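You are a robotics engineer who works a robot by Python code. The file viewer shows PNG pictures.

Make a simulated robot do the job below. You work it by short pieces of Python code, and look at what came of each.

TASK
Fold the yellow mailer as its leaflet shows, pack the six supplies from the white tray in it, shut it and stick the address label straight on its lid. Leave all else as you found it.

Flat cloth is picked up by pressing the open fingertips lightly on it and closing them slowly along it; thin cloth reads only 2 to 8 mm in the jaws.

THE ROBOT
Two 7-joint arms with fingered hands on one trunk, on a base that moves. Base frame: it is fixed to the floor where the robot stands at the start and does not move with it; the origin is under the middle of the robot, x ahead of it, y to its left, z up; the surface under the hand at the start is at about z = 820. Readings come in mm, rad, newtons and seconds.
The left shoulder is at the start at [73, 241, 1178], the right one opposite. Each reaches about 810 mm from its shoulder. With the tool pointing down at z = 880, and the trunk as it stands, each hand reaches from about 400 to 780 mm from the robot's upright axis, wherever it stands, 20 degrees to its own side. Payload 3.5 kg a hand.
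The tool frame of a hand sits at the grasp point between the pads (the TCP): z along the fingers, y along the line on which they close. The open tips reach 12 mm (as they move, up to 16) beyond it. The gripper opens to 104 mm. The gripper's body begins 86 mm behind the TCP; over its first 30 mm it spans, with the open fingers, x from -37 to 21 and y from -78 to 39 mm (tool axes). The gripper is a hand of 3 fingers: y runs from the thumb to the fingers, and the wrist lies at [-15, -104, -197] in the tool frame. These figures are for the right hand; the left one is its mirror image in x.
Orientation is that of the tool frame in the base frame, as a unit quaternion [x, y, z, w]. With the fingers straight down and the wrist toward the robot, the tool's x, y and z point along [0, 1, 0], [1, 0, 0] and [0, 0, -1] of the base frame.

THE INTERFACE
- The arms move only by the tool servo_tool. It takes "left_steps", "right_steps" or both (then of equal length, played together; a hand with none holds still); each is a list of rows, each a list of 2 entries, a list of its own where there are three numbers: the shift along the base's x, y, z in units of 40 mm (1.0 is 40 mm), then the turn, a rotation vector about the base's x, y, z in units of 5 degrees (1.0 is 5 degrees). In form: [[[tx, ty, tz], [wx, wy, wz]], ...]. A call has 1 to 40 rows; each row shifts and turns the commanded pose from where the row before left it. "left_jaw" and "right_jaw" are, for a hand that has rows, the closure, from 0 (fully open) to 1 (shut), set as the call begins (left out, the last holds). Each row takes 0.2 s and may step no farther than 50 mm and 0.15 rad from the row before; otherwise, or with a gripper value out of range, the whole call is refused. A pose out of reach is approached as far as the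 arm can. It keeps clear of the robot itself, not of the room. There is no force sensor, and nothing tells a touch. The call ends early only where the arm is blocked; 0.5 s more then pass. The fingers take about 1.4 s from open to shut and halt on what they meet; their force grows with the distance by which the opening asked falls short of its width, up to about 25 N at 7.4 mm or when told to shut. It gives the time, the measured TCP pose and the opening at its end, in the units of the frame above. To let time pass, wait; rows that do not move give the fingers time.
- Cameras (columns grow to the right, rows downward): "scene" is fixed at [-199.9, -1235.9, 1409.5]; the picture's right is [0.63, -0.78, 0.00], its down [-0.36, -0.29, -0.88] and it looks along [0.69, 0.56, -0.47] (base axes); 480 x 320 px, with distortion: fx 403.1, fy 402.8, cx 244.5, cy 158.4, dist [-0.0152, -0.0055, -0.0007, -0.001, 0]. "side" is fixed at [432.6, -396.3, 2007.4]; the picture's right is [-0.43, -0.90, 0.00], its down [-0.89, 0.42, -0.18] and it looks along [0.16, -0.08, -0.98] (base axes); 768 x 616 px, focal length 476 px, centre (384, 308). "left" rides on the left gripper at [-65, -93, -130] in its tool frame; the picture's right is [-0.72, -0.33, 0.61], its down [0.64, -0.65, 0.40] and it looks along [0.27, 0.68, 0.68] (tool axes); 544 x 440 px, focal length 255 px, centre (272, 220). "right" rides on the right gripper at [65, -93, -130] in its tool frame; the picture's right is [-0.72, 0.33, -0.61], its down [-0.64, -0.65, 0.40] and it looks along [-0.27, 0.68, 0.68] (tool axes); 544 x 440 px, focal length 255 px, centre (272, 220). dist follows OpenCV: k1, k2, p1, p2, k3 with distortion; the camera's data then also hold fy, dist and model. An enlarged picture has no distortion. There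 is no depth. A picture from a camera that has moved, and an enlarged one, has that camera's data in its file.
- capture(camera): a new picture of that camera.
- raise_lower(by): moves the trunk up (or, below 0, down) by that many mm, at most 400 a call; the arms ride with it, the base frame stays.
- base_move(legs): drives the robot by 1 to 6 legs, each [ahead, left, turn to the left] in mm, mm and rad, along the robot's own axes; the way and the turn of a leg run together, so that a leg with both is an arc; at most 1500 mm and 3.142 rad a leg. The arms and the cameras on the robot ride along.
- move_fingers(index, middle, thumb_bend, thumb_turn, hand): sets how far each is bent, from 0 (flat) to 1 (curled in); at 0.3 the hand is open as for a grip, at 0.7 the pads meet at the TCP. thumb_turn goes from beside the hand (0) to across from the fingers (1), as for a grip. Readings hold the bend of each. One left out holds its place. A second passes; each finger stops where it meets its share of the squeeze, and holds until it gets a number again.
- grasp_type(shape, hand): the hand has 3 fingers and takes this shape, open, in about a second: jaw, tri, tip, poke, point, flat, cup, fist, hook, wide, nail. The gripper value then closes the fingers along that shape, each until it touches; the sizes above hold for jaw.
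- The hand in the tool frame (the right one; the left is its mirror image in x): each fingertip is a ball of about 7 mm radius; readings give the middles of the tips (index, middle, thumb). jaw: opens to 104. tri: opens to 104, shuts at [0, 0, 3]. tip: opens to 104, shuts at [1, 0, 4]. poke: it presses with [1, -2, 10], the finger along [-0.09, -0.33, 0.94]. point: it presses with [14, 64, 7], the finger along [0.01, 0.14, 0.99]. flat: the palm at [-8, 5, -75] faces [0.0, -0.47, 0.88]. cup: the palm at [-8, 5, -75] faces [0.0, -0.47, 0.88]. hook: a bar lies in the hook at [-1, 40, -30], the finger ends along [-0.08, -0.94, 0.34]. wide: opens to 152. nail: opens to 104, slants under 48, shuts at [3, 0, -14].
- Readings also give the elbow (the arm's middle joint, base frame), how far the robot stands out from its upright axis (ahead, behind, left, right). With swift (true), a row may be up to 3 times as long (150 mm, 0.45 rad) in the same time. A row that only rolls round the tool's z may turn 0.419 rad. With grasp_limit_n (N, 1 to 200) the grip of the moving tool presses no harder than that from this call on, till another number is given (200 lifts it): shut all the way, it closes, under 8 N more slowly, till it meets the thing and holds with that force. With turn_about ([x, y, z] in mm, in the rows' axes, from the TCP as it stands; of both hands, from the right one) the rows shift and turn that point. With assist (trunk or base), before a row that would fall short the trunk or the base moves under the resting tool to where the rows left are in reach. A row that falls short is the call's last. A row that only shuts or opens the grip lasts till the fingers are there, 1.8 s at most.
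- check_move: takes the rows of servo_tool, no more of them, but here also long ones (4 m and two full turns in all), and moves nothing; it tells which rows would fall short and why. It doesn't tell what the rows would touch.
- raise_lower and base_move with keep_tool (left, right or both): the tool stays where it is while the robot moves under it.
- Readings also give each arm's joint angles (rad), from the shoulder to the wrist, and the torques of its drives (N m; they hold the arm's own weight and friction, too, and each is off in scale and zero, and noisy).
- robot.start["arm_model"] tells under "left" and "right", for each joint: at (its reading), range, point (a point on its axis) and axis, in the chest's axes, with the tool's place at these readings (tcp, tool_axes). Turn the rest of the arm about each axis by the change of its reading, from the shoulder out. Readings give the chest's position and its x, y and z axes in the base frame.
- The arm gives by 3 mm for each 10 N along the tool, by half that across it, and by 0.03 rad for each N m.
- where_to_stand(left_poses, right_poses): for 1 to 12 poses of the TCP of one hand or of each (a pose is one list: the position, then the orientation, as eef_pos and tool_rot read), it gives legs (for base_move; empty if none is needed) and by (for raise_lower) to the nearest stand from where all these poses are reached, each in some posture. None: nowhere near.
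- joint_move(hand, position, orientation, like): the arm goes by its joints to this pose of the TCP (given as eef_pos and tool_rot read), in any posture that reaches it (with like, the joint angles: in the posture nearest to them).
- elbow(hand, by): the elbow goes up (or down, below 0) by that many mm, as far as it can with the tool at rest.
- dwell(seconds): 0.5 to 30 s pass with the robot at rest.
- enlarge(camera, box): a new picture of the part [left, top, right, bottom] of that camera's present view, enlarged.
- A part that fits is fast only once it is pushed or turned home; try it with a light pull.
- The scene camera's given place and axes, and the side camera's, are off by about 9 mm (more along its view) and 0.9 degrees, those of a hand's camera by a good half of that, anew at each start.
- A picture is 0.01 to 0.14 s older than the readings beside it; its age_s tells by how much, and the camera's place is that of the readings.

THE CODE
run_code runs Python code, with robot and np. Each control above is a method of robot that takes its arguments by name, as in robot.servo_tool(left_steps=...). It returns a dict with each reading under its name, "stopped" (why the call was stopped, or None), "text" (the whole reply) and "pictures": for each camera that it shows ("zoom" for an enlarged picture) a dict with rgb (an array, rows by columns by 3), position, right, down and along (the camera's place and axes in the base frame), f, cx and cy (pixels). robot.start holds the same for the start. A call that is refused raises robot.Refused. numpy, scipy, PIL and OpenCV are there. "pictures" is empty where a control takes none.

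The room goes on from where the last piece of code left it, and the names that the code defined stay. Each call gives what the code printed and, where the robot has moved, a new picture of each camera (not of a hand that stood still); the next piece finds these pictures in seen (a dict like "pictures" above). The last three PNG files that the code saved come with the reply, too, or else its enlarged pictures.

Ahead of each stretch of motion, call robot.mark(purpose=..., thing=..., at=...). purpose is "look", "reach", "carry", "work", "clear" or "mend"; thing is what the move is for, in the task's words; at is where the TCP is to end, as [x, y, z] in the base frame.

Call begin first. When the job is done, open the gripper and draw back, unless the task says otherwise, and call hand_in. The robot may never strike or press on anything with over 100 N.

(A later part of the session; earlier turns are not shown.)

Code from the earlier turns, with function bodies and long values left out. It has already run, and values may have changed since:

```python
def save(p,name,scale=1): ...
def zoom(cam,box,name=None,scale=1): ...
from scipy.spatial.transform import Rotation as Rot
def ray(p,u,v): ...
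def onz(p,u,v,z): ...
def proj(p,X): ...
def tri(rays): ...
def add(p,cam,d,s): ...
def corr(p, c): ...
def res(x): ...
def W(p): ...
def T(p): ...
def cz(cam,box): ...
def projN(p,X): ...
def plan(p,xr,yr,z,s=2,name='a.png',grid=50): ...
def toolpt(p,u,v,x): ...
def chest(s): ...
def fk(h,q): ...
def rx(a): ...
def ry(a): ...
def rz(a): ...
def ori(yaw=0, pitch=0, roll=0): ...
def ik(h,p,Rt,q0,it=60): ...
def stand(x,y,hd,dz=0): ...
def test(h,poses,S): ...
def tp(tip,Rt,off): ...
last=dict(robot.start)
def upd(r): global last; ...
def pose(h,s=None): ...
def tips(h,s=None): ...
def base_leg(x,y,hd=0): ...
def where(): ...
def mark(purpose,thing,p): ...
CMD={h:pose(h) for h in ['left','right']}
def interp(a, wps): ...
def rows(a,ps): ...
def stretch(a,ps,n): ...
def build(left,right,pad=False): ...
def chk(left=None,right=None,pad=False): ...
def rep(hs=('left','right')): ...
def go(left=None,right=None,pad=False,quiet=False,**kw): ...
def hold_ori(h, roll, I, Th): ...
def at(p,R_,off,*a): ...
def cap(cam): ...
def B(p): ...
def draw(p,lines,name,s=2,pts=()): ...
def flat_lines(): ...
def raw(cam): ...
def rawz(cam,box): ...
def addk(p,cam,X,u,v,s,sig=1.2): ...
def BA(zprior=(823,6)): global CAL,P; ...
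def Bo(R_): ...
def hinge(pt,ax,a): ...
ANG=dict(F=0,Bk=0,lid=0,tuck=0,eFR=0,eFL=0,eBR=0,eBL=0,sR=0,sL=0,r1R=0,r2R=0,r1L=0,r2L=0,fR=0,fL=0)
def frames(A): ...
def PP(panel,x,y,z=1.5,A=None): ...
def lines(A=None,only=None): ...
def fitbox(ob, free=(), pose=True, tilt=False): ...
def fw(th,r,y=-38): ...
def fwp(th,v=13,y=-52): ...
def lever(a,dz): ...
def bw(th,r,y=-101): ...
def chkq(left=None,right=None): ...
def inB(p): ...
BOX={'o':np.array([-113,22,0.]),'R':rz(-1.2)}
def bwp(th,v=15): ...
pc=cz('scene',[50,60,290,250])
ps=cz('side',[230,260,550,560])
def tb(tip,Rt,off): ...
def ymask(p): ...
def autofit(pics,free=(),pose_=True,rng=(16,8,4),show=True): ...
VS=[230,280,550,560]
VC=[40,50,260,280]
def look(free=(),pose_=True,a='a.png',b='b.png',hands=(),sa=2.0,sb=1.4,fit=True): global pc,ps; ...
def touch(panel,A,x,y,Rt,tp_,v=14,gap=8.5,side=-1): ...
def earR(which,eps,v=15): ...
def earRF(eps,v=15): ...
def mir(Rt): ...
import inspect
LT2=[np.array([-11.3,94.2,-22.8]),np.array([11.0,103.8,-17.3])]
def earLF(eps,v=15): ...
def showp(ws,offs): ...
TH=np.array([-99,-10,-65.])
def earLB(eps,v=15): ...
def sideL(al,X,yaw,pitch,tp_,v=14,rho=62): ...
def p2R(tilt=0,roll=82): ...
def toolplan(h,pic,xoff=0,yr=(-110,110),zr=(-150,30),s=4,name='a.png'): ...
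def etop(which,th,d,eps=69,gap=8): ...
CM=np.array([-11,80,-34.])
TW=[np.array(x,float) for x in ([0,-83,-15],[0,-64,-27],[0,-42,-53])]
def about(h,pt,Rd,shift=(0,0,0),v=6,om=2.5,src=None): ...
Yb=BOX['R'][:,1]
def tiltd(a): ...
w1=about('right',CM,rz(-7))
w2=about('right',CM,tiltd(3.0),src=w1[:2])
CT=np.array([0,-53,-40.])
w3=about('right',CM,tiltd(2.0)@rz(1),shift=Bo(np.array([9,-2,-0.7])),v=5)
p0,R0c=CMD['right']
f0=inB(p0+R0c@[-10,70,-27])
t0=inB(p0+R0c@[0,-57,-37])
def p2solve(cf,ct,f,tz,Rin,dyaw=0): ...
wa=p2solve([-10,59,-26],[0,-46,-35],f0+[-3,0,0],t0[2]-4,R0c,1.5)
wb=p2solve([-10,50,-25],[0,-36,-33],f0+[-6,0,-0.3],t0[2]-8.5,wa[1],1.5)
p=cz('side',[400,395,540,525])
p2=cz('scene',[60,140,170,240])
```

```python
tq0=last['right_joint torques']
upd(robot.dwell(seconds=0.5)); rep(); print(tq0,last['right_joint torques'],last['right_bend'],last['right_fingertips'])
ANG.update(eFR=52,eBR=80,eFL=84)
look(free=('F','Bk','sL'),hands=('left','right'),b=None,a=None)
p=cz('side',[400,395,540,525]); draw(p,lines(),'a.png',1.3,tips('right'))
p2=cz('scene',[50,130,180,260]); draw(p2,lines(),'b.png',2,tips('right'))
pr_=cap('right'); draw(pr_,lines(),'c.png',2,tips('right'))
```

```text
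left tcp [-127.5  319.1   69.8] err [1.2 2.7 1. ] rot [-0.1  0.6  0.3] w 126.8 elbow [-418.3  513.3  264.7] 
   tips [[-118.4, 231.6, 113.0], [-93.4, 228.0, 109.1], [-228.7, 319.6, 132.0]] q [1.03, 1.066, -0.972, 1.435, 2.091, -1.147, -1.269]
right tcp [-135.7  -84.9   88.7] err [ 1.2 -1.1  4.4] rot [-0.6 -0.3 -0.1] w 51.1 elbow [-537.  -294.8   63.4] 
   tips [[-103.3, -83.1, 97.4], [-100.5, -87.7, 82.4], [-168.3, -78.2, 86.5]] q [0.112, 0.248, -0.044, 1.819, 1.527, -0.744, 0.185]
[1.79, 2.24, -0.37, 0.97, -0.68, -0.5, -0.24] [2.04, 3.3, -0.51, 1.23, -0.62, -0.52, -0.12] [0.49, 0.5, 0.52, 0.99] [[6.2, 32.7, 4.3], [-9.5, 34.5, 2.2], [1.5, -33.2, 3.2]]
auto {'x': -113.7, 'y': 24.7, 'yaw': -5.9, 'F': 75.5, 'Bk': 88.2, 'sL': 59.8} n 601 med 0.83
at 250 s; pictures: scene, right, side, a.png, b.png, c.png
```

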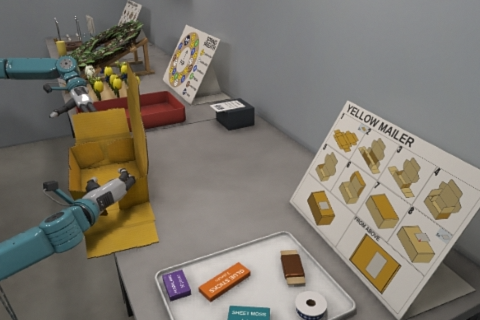

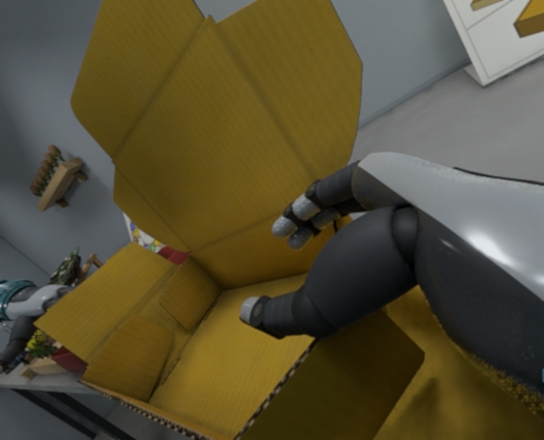

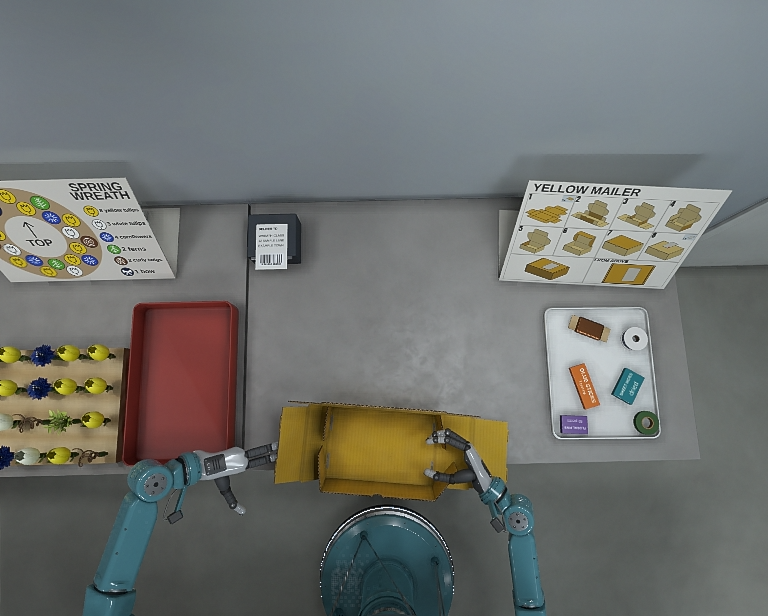

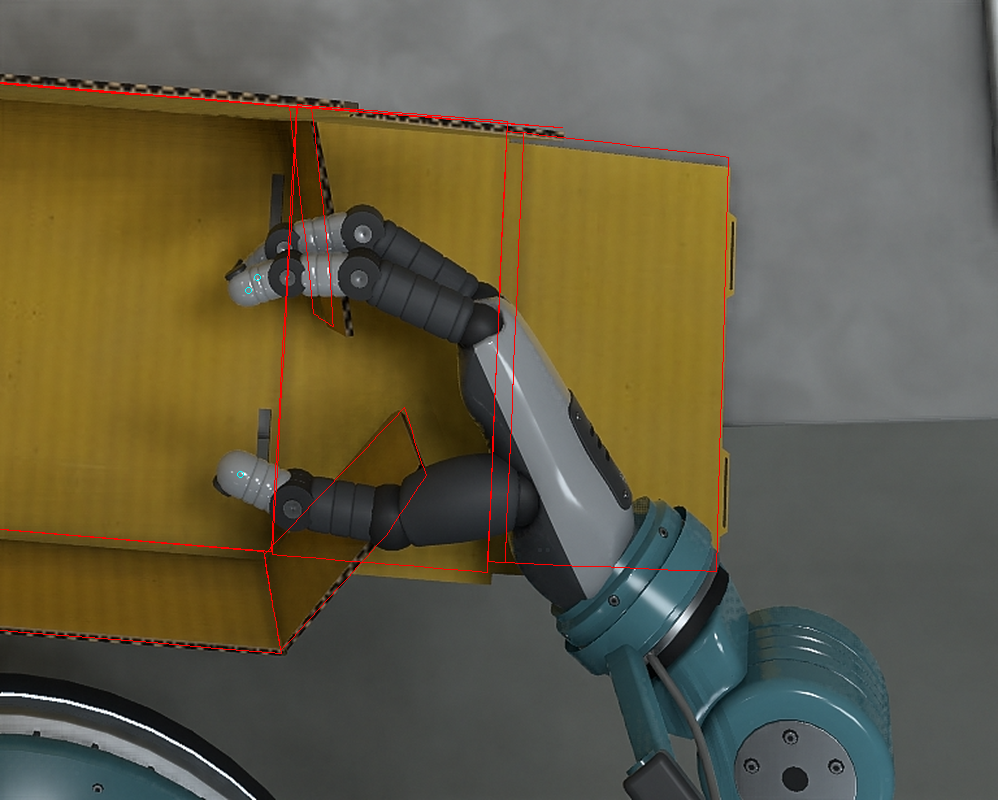

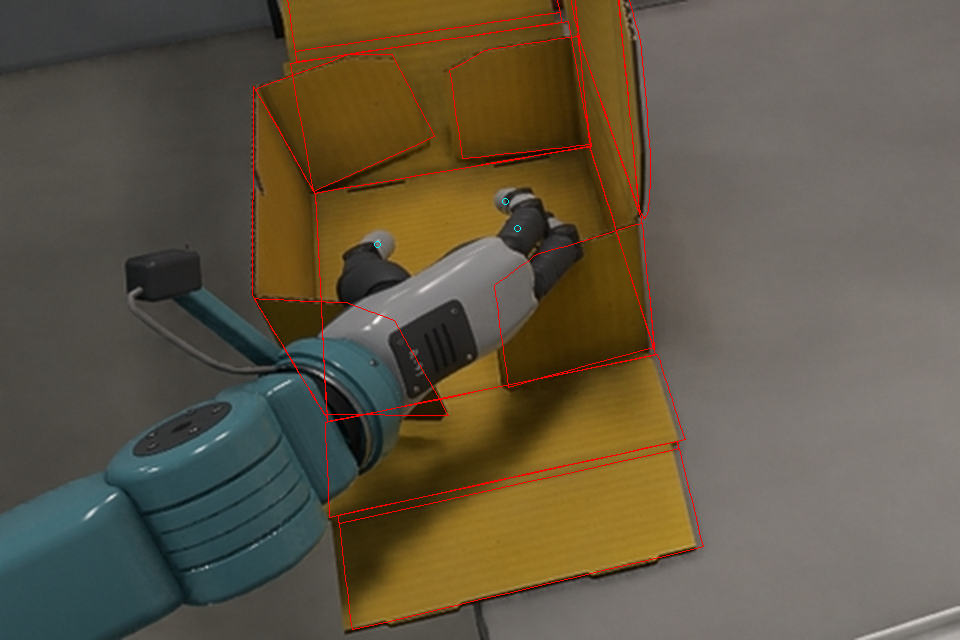

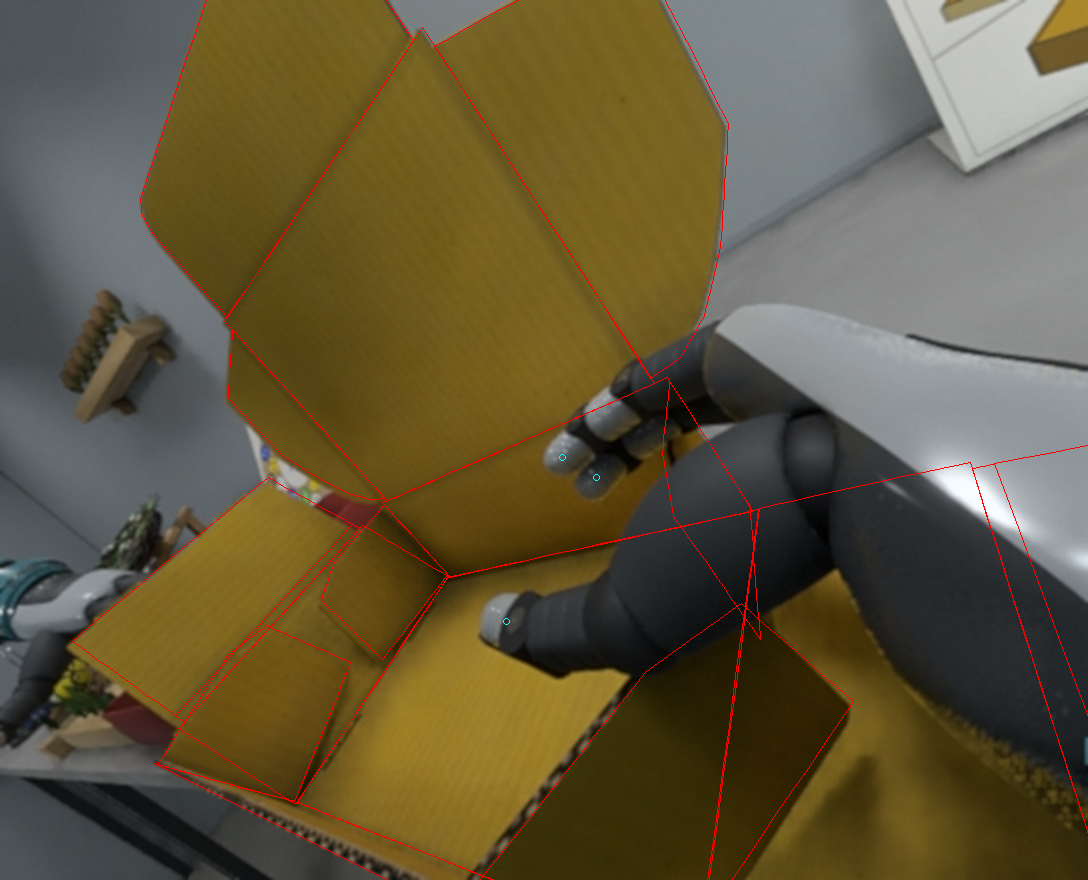

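```python
def fitonly(panels,free=(),pose_=True,pics=None,rng=(12,6,3)):
    # silhouette fit that uses the edges of the named panels only
    global ONLY
    src=inspect.getsource(autofit).replace('def autofit','def _af').replace("                v=np.array(v,float)\n                for a,b","                if k not in ONLY: continue\n                v=np.array(v,float)\n                for a,b")
    ONLY=panels; exec(src,globals()); _af(pics or [ps,pc],free,pose_,rng)
BOX['o']=np.array([-118,25,0.]); ANG.update(F=78.5,Bk=87,eFR=50,eBR=75)
fitonly(('sR','r1R','r2R','sL','r2L'),('sL',))
fitonly(('F','lid','tuck','fR','fL'),('F','Bk'),False)
Xb=BOX['R'][:,0]; Yb=BOX['R'][:,1]
p0,R0c=CMD['right']
cf=np.array([-10,54,-24.]); ct=np.array([0,-40,-40.])
f0=inB(p0+R0c@cf); t0=inB(p0+R0c@ct); print(f0,t0,'actual',inB(pose('right')[0]+pose('right')[1]@cf),inB(pose('right')[0]+pose('right')[1]@ct))
Rn=Rot.from_rotvec(Xb*np.radians(10)).as_matrix()@R0c; print(Rn@[0,0,1])
wa=p2solve(cf,ct,f0+[0,0,-1.0],t0[2]-1.5,Rn,-1.5)
wb=p2solve(cf,ct,f0+[1,1,-3.5],t0[2]-7.5,wa[1],-1.5)
wb=(wb[0],wb[1],2,1.2)
print('wrist',wb[0]+wb[1]@[-15,-104,-197])
wl=[sideL(78,-2,-74,13,LT2,5,rho=130)]
print(chk(right=[wa,wb]),chk(left=wl))
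```

```text
auto {'x': -117.8, 'y': 24.5, 'yaw': -5.8, 'sL': 59.5} n 141 med 0.85
auto {'F': 78.5, 'Bk': 87.4} n 241 med 1.04
[  46.3 -134.8   82.4] [ -48.4 -149.3   85.8] actual [  47.5 -135.9   87.4] [ -47.2 -150.3   90.3]
[0.1 1.  0. ]
tilt -1.3 thumb [ -48.8 -147.2   84.3]
tilt 2.1 thumb [ -48.1 -143.7   78.3]
wrist [-266.9 -257.1   49.2]
9 rows: every row is in reach
8 rows: every row is in reach
True True
at 250 s; pictures: scene, side
```

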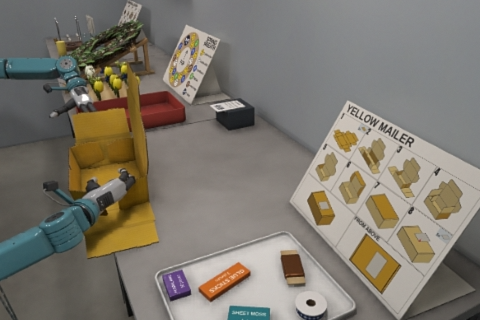

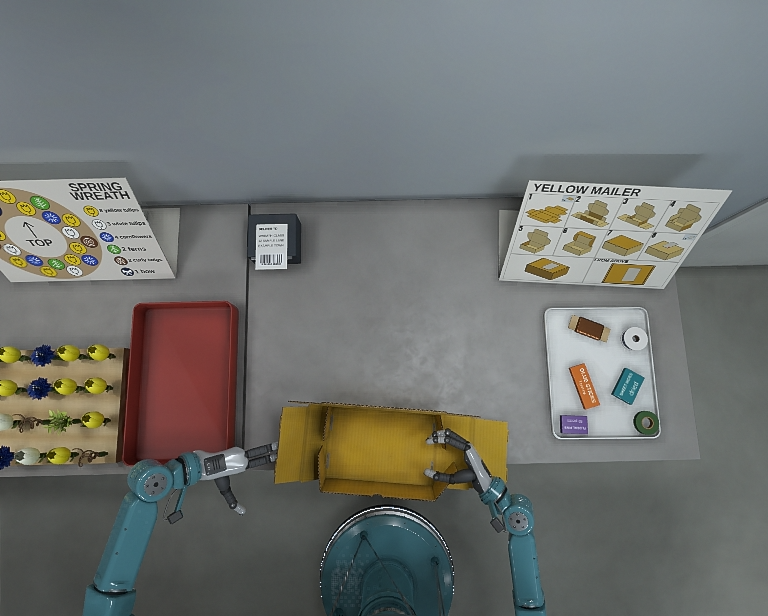

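```python
go(left=wl,right=[wa,wb])
print(last['right_joint torques'],last['right_bend'],last['right_fingertips'])
def look2(free=('F','Bk'),fl=('sL',),pan=('sR','r1R','r2R','sL','r2L')):
    global ps,pc
    ps=cz('side',VS);pc=cz('scene',VC)
    fitonly(pan,fl)
    if free: fitonly(('F','lid','tuck','fR','fL'),free,False)
ANG.update(F=86,Bk=89,sL=77,eFR=65,eBR=78,eFL=88,eBL=89)
look2()
p=cz('side',[400,395,540,525]); draw(p,lines(),'a.png',1.3,tips('right'))
p2=cz('scene',[50,100,180,260]); draw(p2,lines(),'b.png',2.4,tips('right'))
print('actual',inB(pose('right')[0]+pose('right')[1]@cf),inB(pose('right')[0]+pose('right')[1]@ct))
```

```text
left tcp [-119.6  284.3   84.3] err [-0.6  2.5 -0.4] rot [0.1 0.5 0.5] w 126.9 elbow [-401.9  503.5  265.3] 
   tips [[-113.2, 197.2, 126.2], [-92.6, 193.4, 117.5], [-220.9, 289.5, 146.3]] q [1.117, 1.002, -1.026, 1.449, 2.061, -1.155, -1.208]
right tcp [-132.2  -85.2   92.7] err [ 2.1 -4.2  8.3] rot [-1.4 -0.1  0.6] w 55.3 elbow [-540.9 -289.9   63.2] 
   tips [[-98.2, -86.8, 101.9], [-96.6, -85.8, 88.2], [-165.8, -75.8, 92.6]] q [0.099, 0.236, -0.079, 1.731, 1.829, -0.651, -0.042]
[-2.22, 3.1, -3.56, -1.4, -2.26, -0.95, -0.56] [0.48, 0.49, 0.52, 0.97] [[5.3, 34.6, 3.9], [-8.5, 34.5, 4.8], [3.6, -34.5, 4.1]]
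auto {'x': -106.1, 'y': 24.7, 'yaw': -11.6, 'sL': 78.6} n 137 med 0.83
auto {'F': 84.3, 'Bk': 88.5} n 159 med 1.06
actual [  52.3 -134.1   88.2] [ -41.3 -154.6   87.3]
at 253 s; pictures: scene, right, left, side, a.png, b.png
```

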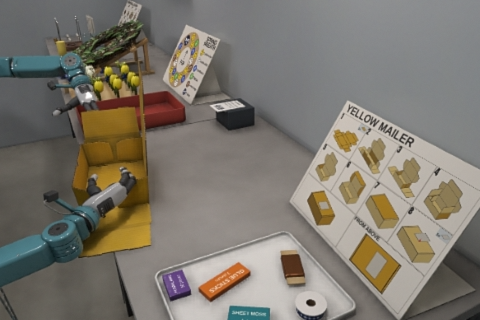

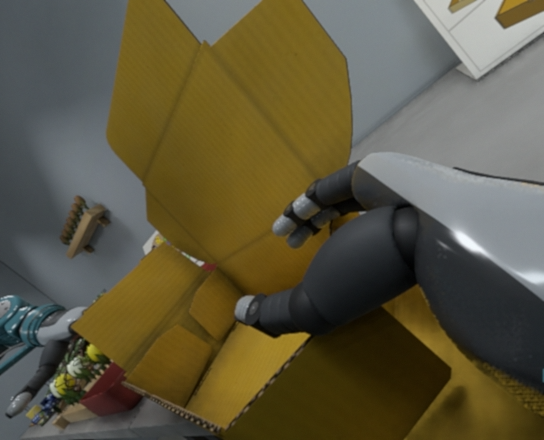

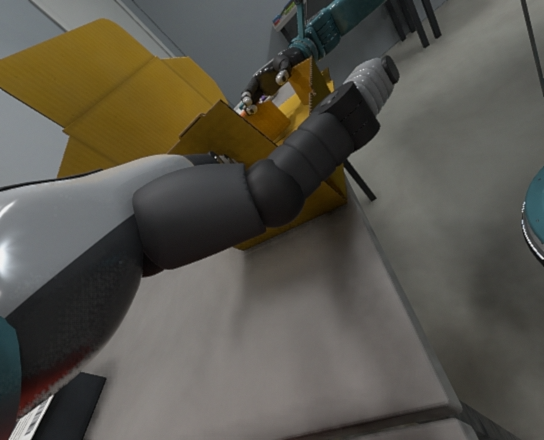

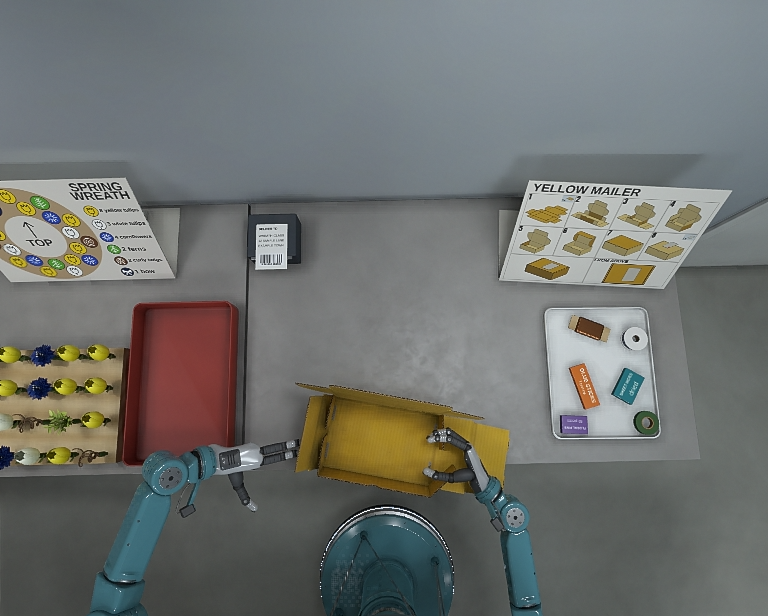

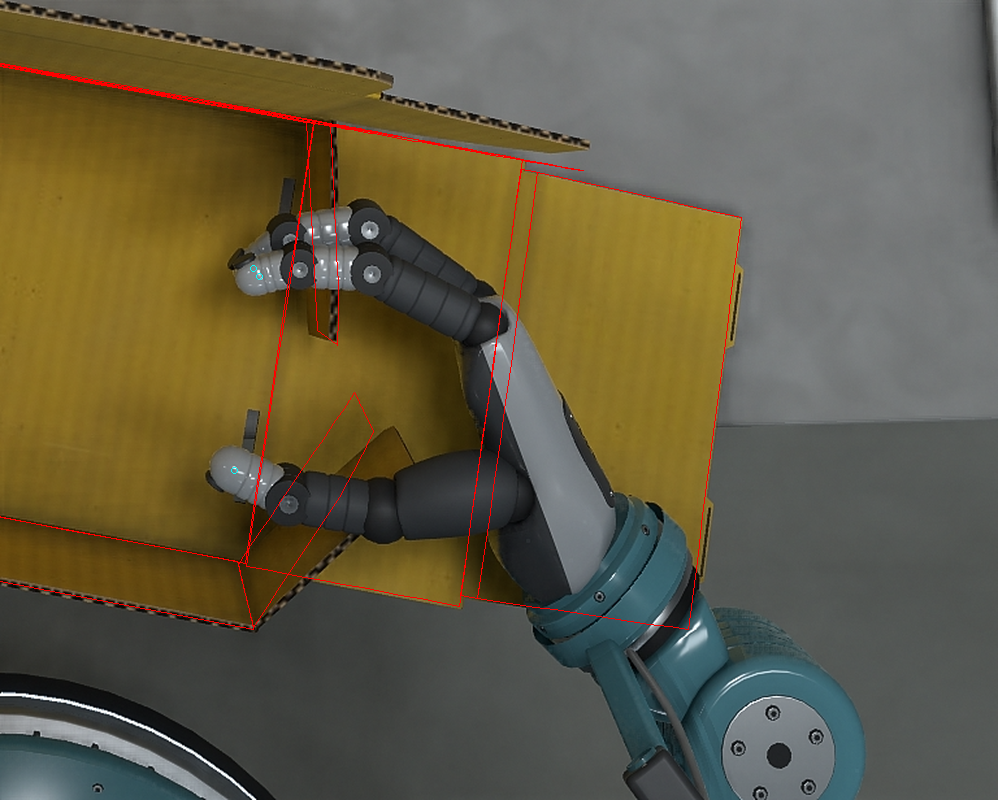

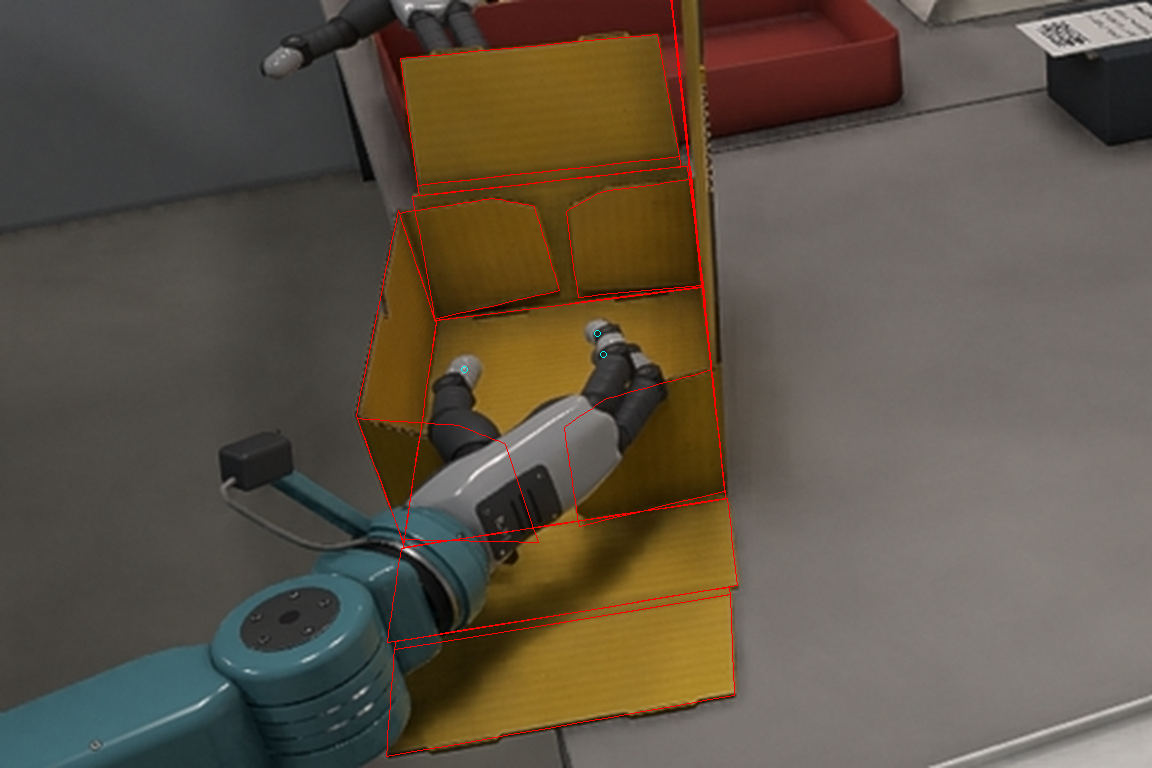

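```python
p0,R0c=CMD['right']
go(right=[(p0+Bo(np.array([4,0,0.])),R0c,1.5)],right_jaw=0.84)
upd(robot.dwell(seconds=0.5)); rep(['right'])
print(last['right_joint torques'],last['right_bend'],last['right_fingertips'])
ANG.update(F=88,Bk=89,eFR=52,eBR=80)
look2(free=())
p=cz('side',[400,395,540,525]); draw(p,lines(),'a.png',1.3,tips('right'))
p2=cz('scene',[50,100,180,260]); draw(p2,lines(),'b.png',2.4,tips('right')); toolplan('right',p,0,name='c.png')
```

```text
right tcp [-129.6  -81.5   89.7] err [0.8 0.3 5.3] rot [-1.  -1.1  0.2] w 16.1 elbow [-537.5 -285.1   63.6] 
   tips [[-120.9, -80.8, 97.1], [-114.1, -82.0, 81.0], [-135.5, -81.9, 91.4]] q [0.108, 0.23, -0.087, 1.703, 1.876, -0.646, -0.101]
right tcp [-129.8  -82.2   90. ] err [ 0.6 -0.4  5.6] rot [-0.9 -0.7  0.4] w 20.7 elbow [-537.2 -287.1   65. ] 
   tips [[-111.9, -81.3, 98.7], [-112.8, -82.0, 82.1], [-145.9, -76.9, 89.7]] q [0.11, 0.237, -0.091, 1.707, 1.871, -0.644, -0.086]
[-0.08, 3.61, -1.06, -0.25, -1.4, 0.0, -0.17] [0.62, 0.64, 0.63, 1.0] [[6.4, 18.5, 3.9], [-9.9, 15.8, 2.5], [1.6, -16.6, 2.7]]
auto {'x': -104.3, 'y': 24.8, 'yaw': -12.8, 'sL': 79.5} n 143 med 0.83
at 254 s; pictures: scene, right, side, a.png, b.png, c.png
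```

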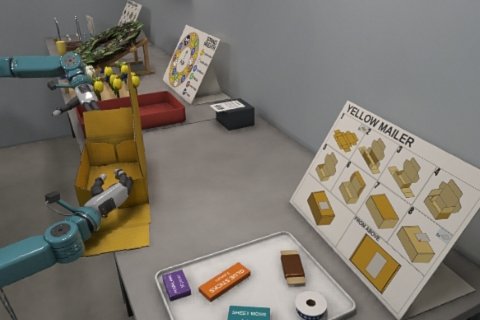

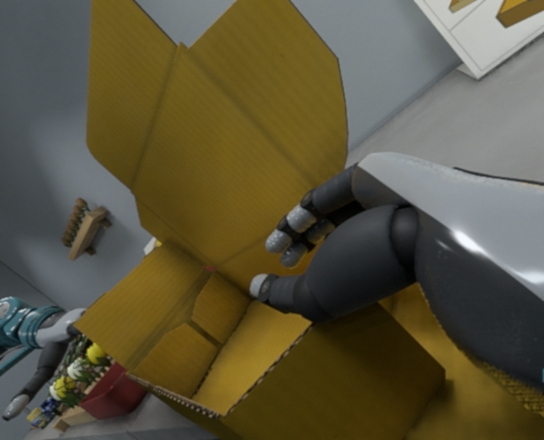

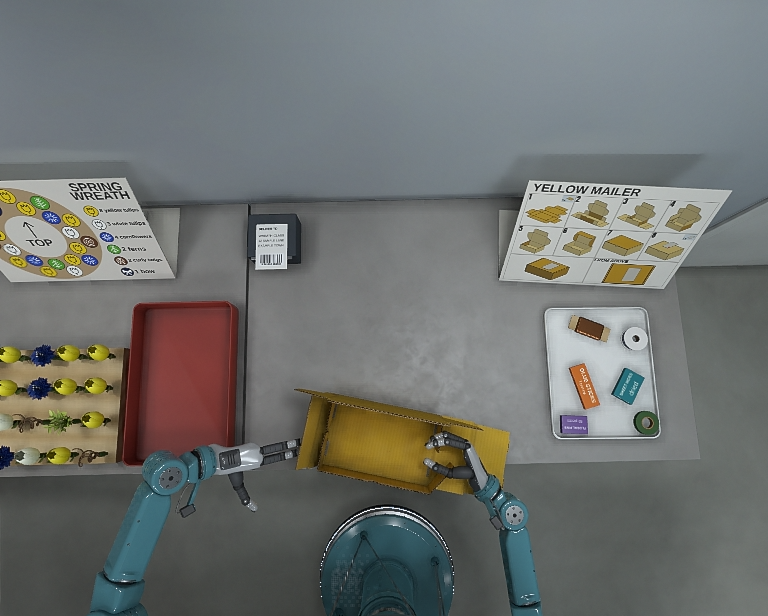

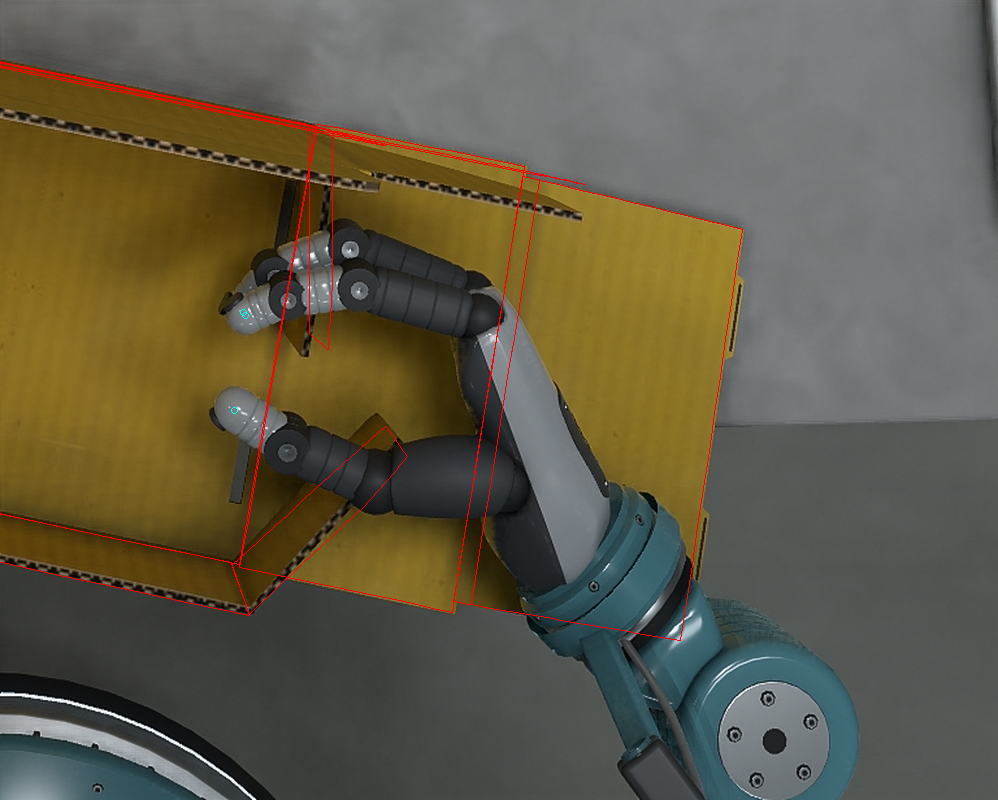

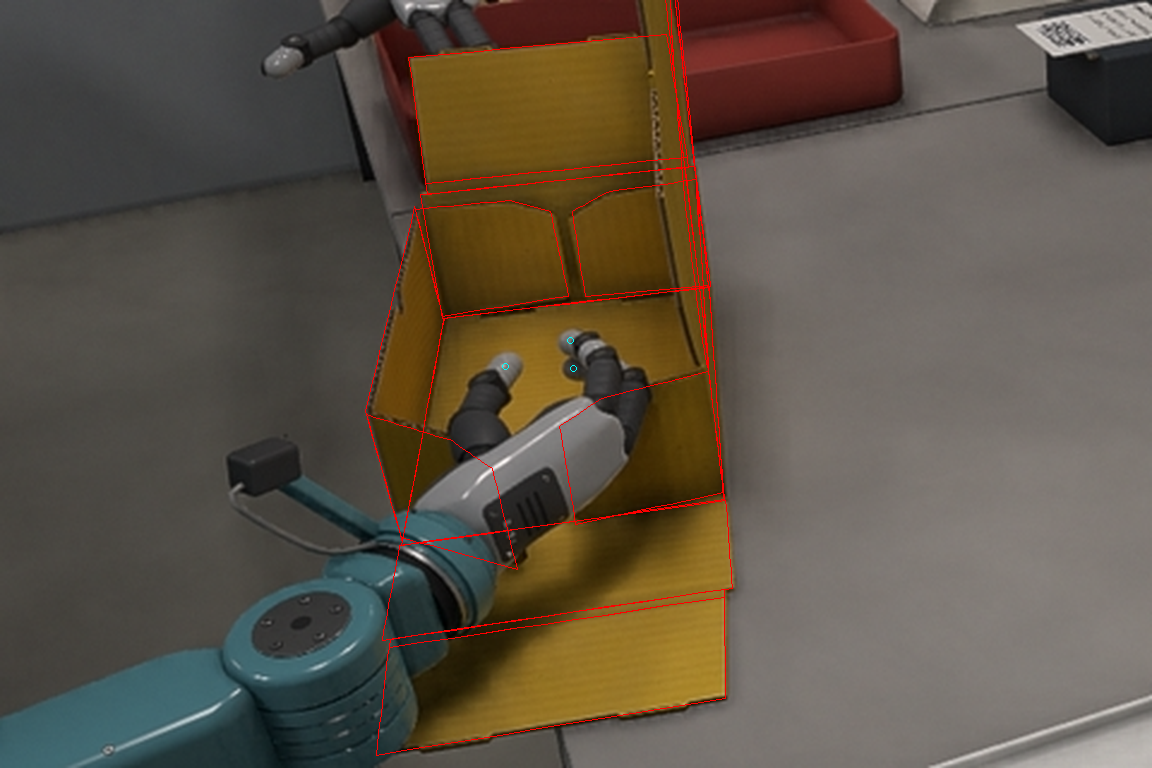

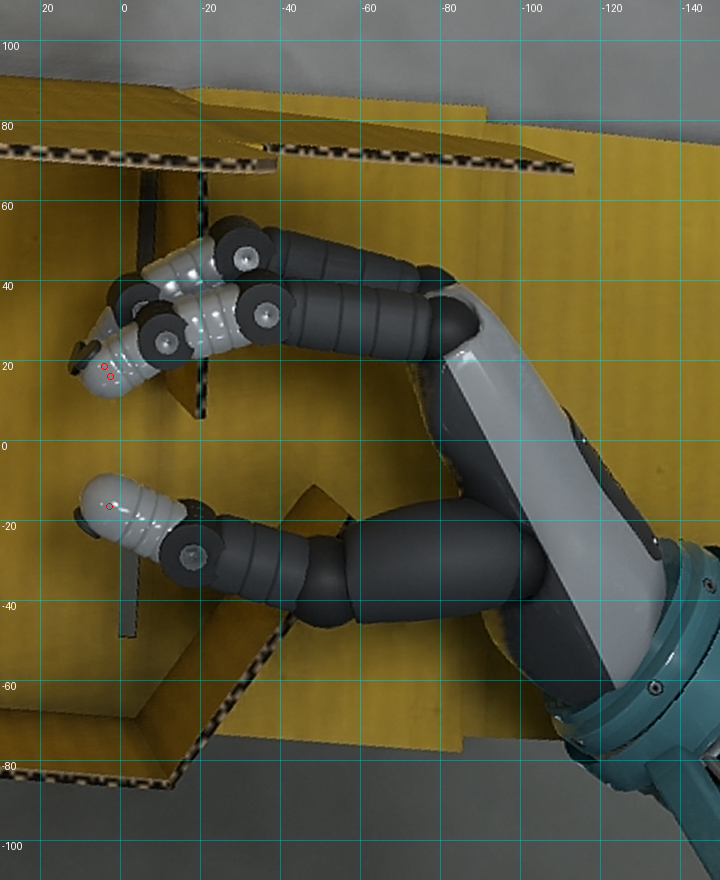

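```python
ANG.update(F=88,Bk=90,lid=3,eBR=88,eFR=55)
fitonly(('lid','tuck','fR','fL'),('lid',),False)
def inP(panel,p,A=None): return (np.linalg.inv(frames(A or ANG)[panel])@np.r_[inB(p),1])[:3]
pl,Rl=CMD['left']; print([inP('r2L',pl+Rl@t).round(1) for t in LT2],[inP('r2L',t).round(1) for t in tips('left')[:2]])
def rollL(phi,s,yaw,pitch,X=-34,al=90.5,v=12,gap=8.0): return touch('r2L',{'sL':al,'r1L':phi/2,'r2L':phi/2},X,220+s,Bo(ori(yaw,pitch)),LT2,v,gap)
wl=[rollL(0,41,-66,18),rollL(22,43,-66,14),rollL(45,45,-67,8),rollL(68,46,-68,1),rollL(90,47,-70,-7,gap=6),rollL(112,48,-72,-15,gap=5),rollL(134,49,-74,-23,gap=4)]
showp(wl,LT2+[TH,np.array([0,30,-70.])])
chk(left=wl)
```

```text
auto {'lid': -0.6} n 112 med 1.46
[array([-47.7, 261. ,  -7.5]), array([-23. , 257.7,  -7.1])] [array([-47.1, 260.4, -10.3]), array([-24.2, 258. , -10.5])]
[[-46.0, 138.0, 133.0], [-22.0, 137.0, 131.0], [-172.0, 205.0, 141.0], [-67.0, 212.0, 158.0]]
[[-46.0, 121.0, 135.0], [-22.0, 120.0, 132.0], [-172.0, 187.0, 151.0], [-66.0, 192.0, 166.0]]
[[-46.0, 102.0, 131.0], [-22.0, 102.0, 127.0], [-170.0, 168.0, 158.0], [-63.0, 171.0, 169.0]]
[[-46.0, 87.0, 119.0], [-22.0, 87.0, 114.0], [-167.0, 152.0, 160.0], [-60.0, 152.0, 165.0]]
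[[-46.0, 78.0, 101.0], [-22.0, 78.0, 95.0], [-162.0, 141.0, 156.0], [-55.0, 137.0, 156.0]]
[[-46.0, 77.0, 81.0], [-22.0, 76.0, 74.0], [-157.0, 135.0, 149.0], [-50.0, 128.0, 144.0]]
[[-46.0, 84.0, 62.0], [-22.0, 84.0, 53.0], [-152.0, 136.0, 142.0], [-46.0, 126.0, 130.0]]
14 rows: every row is in reach
at 254 s; pictures: scene, side
```

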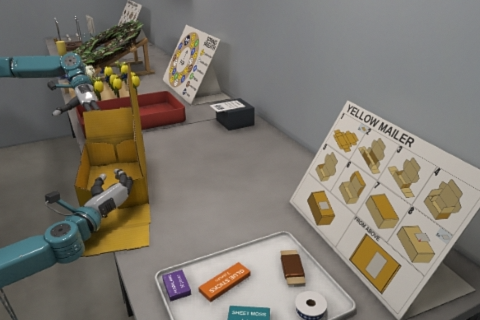

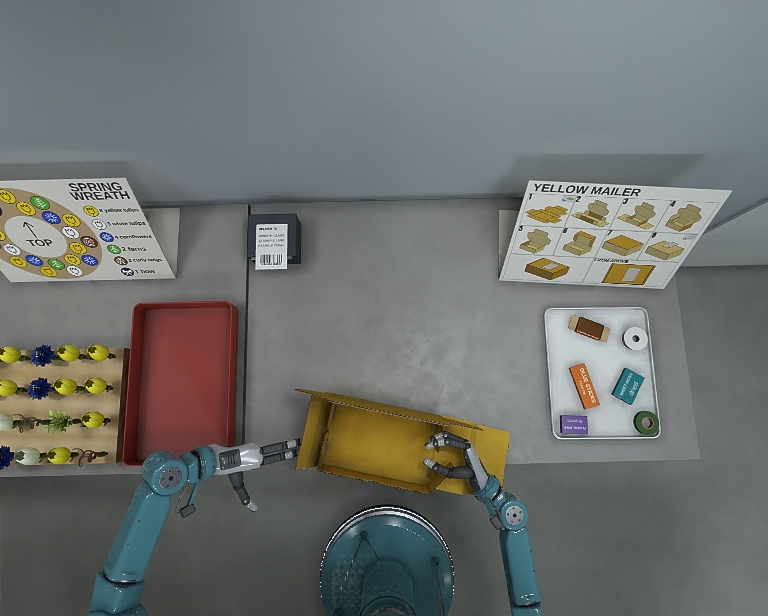

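```python
ANG.update(Bk=90,lid=0)
p=cz('side',[280,375,400,495]); draw(p,[],'a.png',1.4); draw(p,lines(),'b.png',1.4)
pl_=cap('left'); draw(pl_,[],'c.png',2)
```

```text
at 254 s; pictures: a.png, b.png, c.png
```

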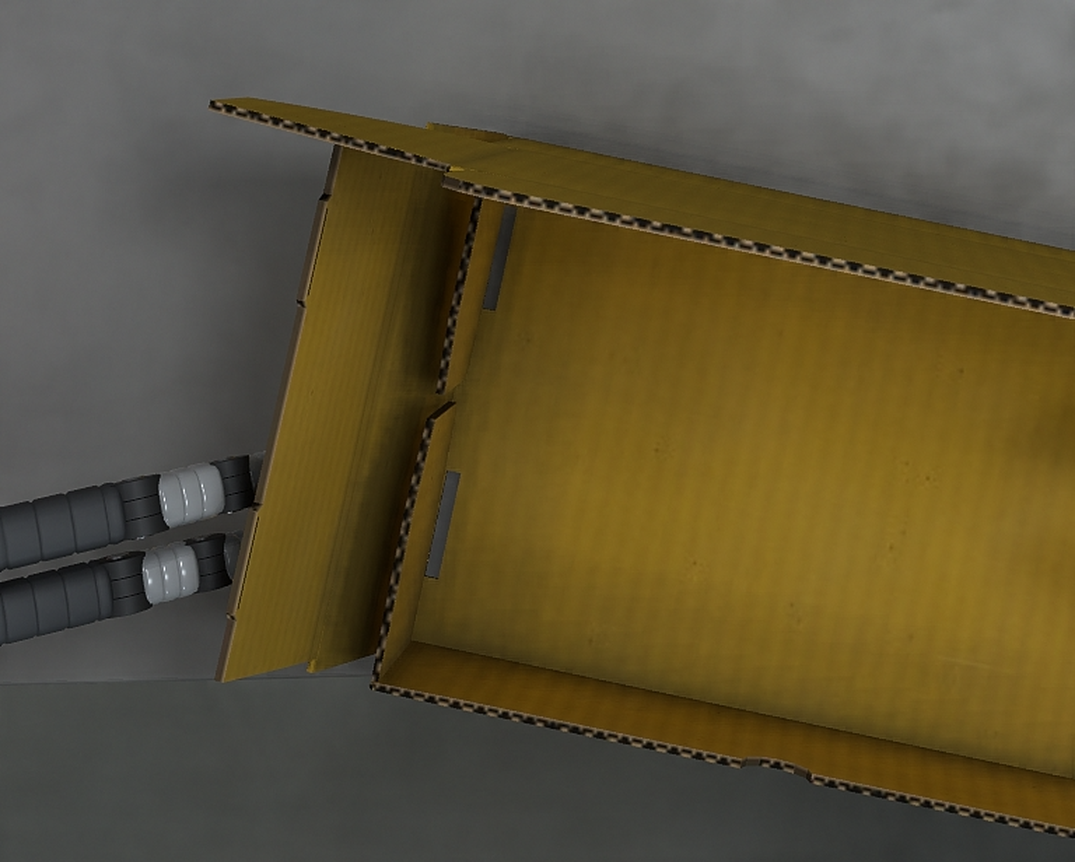

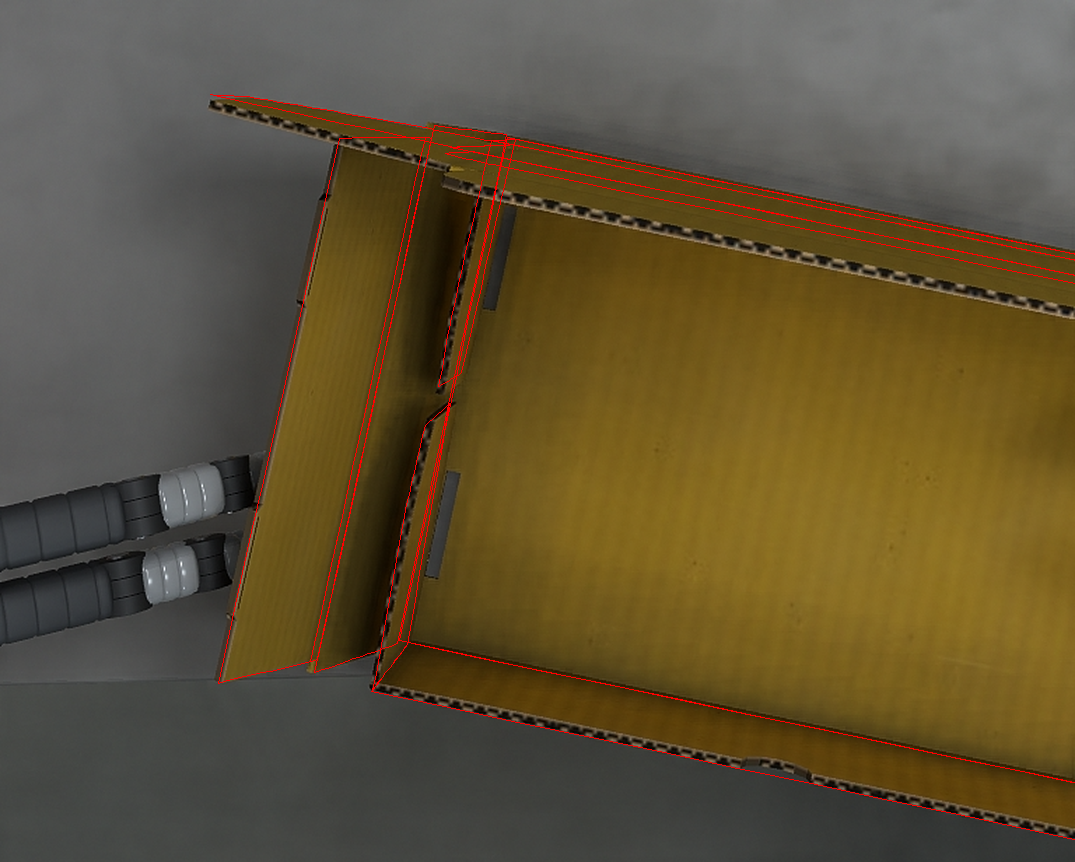

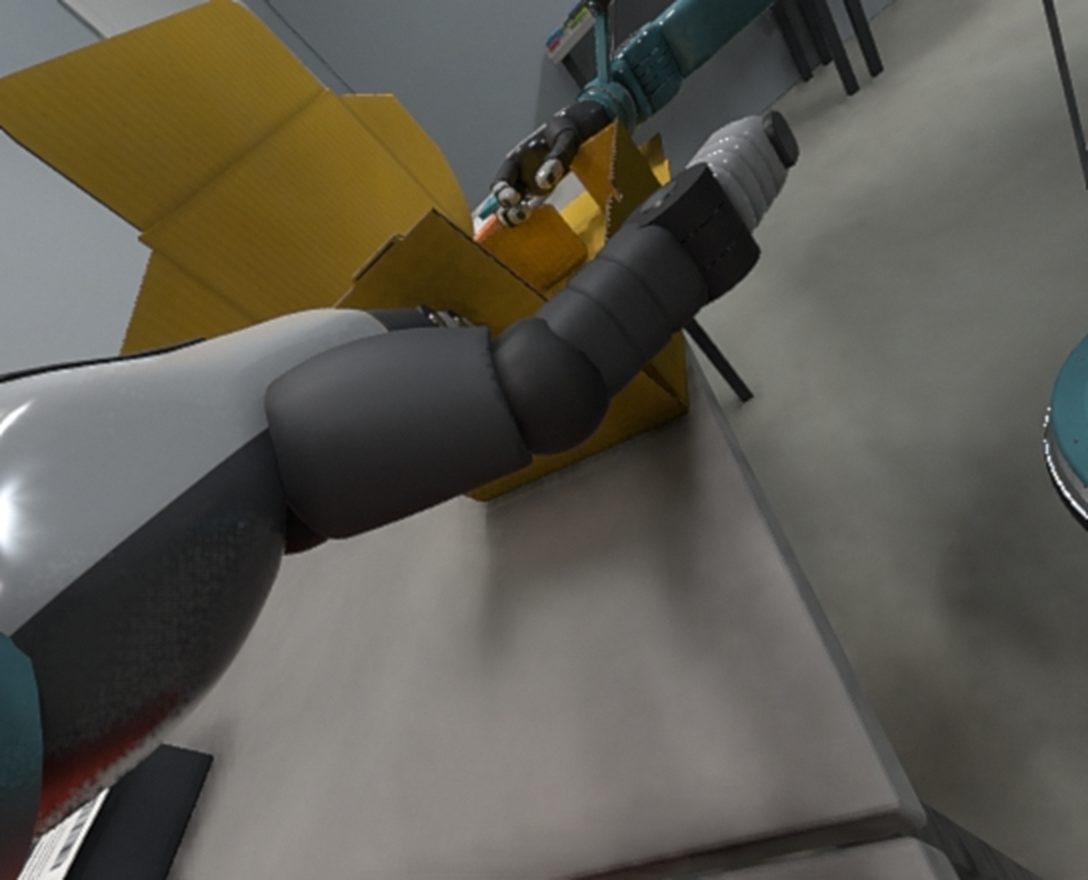

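```python
ANG.update(Bk=91.2,F=88.5)
mark('work','left inner panel',wl[-1][0])
go(left=wl[:5])
ANG.update(sL=90,r1L=42,r2L=42)
ps=cz('side',VS);pc=cz('scene',VC)
fitonly(('sR','r1R','r2R','F'))
p=cz('side',[270,370,530,520]); draw(p,lines(),'a.png',1.4,tips('left'))
p2=cz('scene',[50,100,180,260]); draw(p2,lines(),'b.png',2.4,tips('left'))
print([inB(t).round(0) for t in tips('left')])
```

```text
left tcp [-132.4  209.9   91.6] err [0.4 1.6 1.5] rot [-0.7  0.3  0.6] w 126.7 elbow [-344.1  467.6  286. ] 
   tips [[-131.3, 113.5, 103.0], [-116.6, 112.5, 93.0], [-230.4, 198.9, 157.9]] q [1.351, 0.829, -1.236, 1.649, 1.676, -1.234, -0.716]
auto {'x': -102.6, 'y': 24.3, 'yaw': -13.3} n 128 med 1.07
[array([-48.,  80., 103.]), array([-34.,  83.,  93.]), array([-165.,  141.,  158.])]
at 257 s; pictures: scene, left, side, a.png, b.png
```

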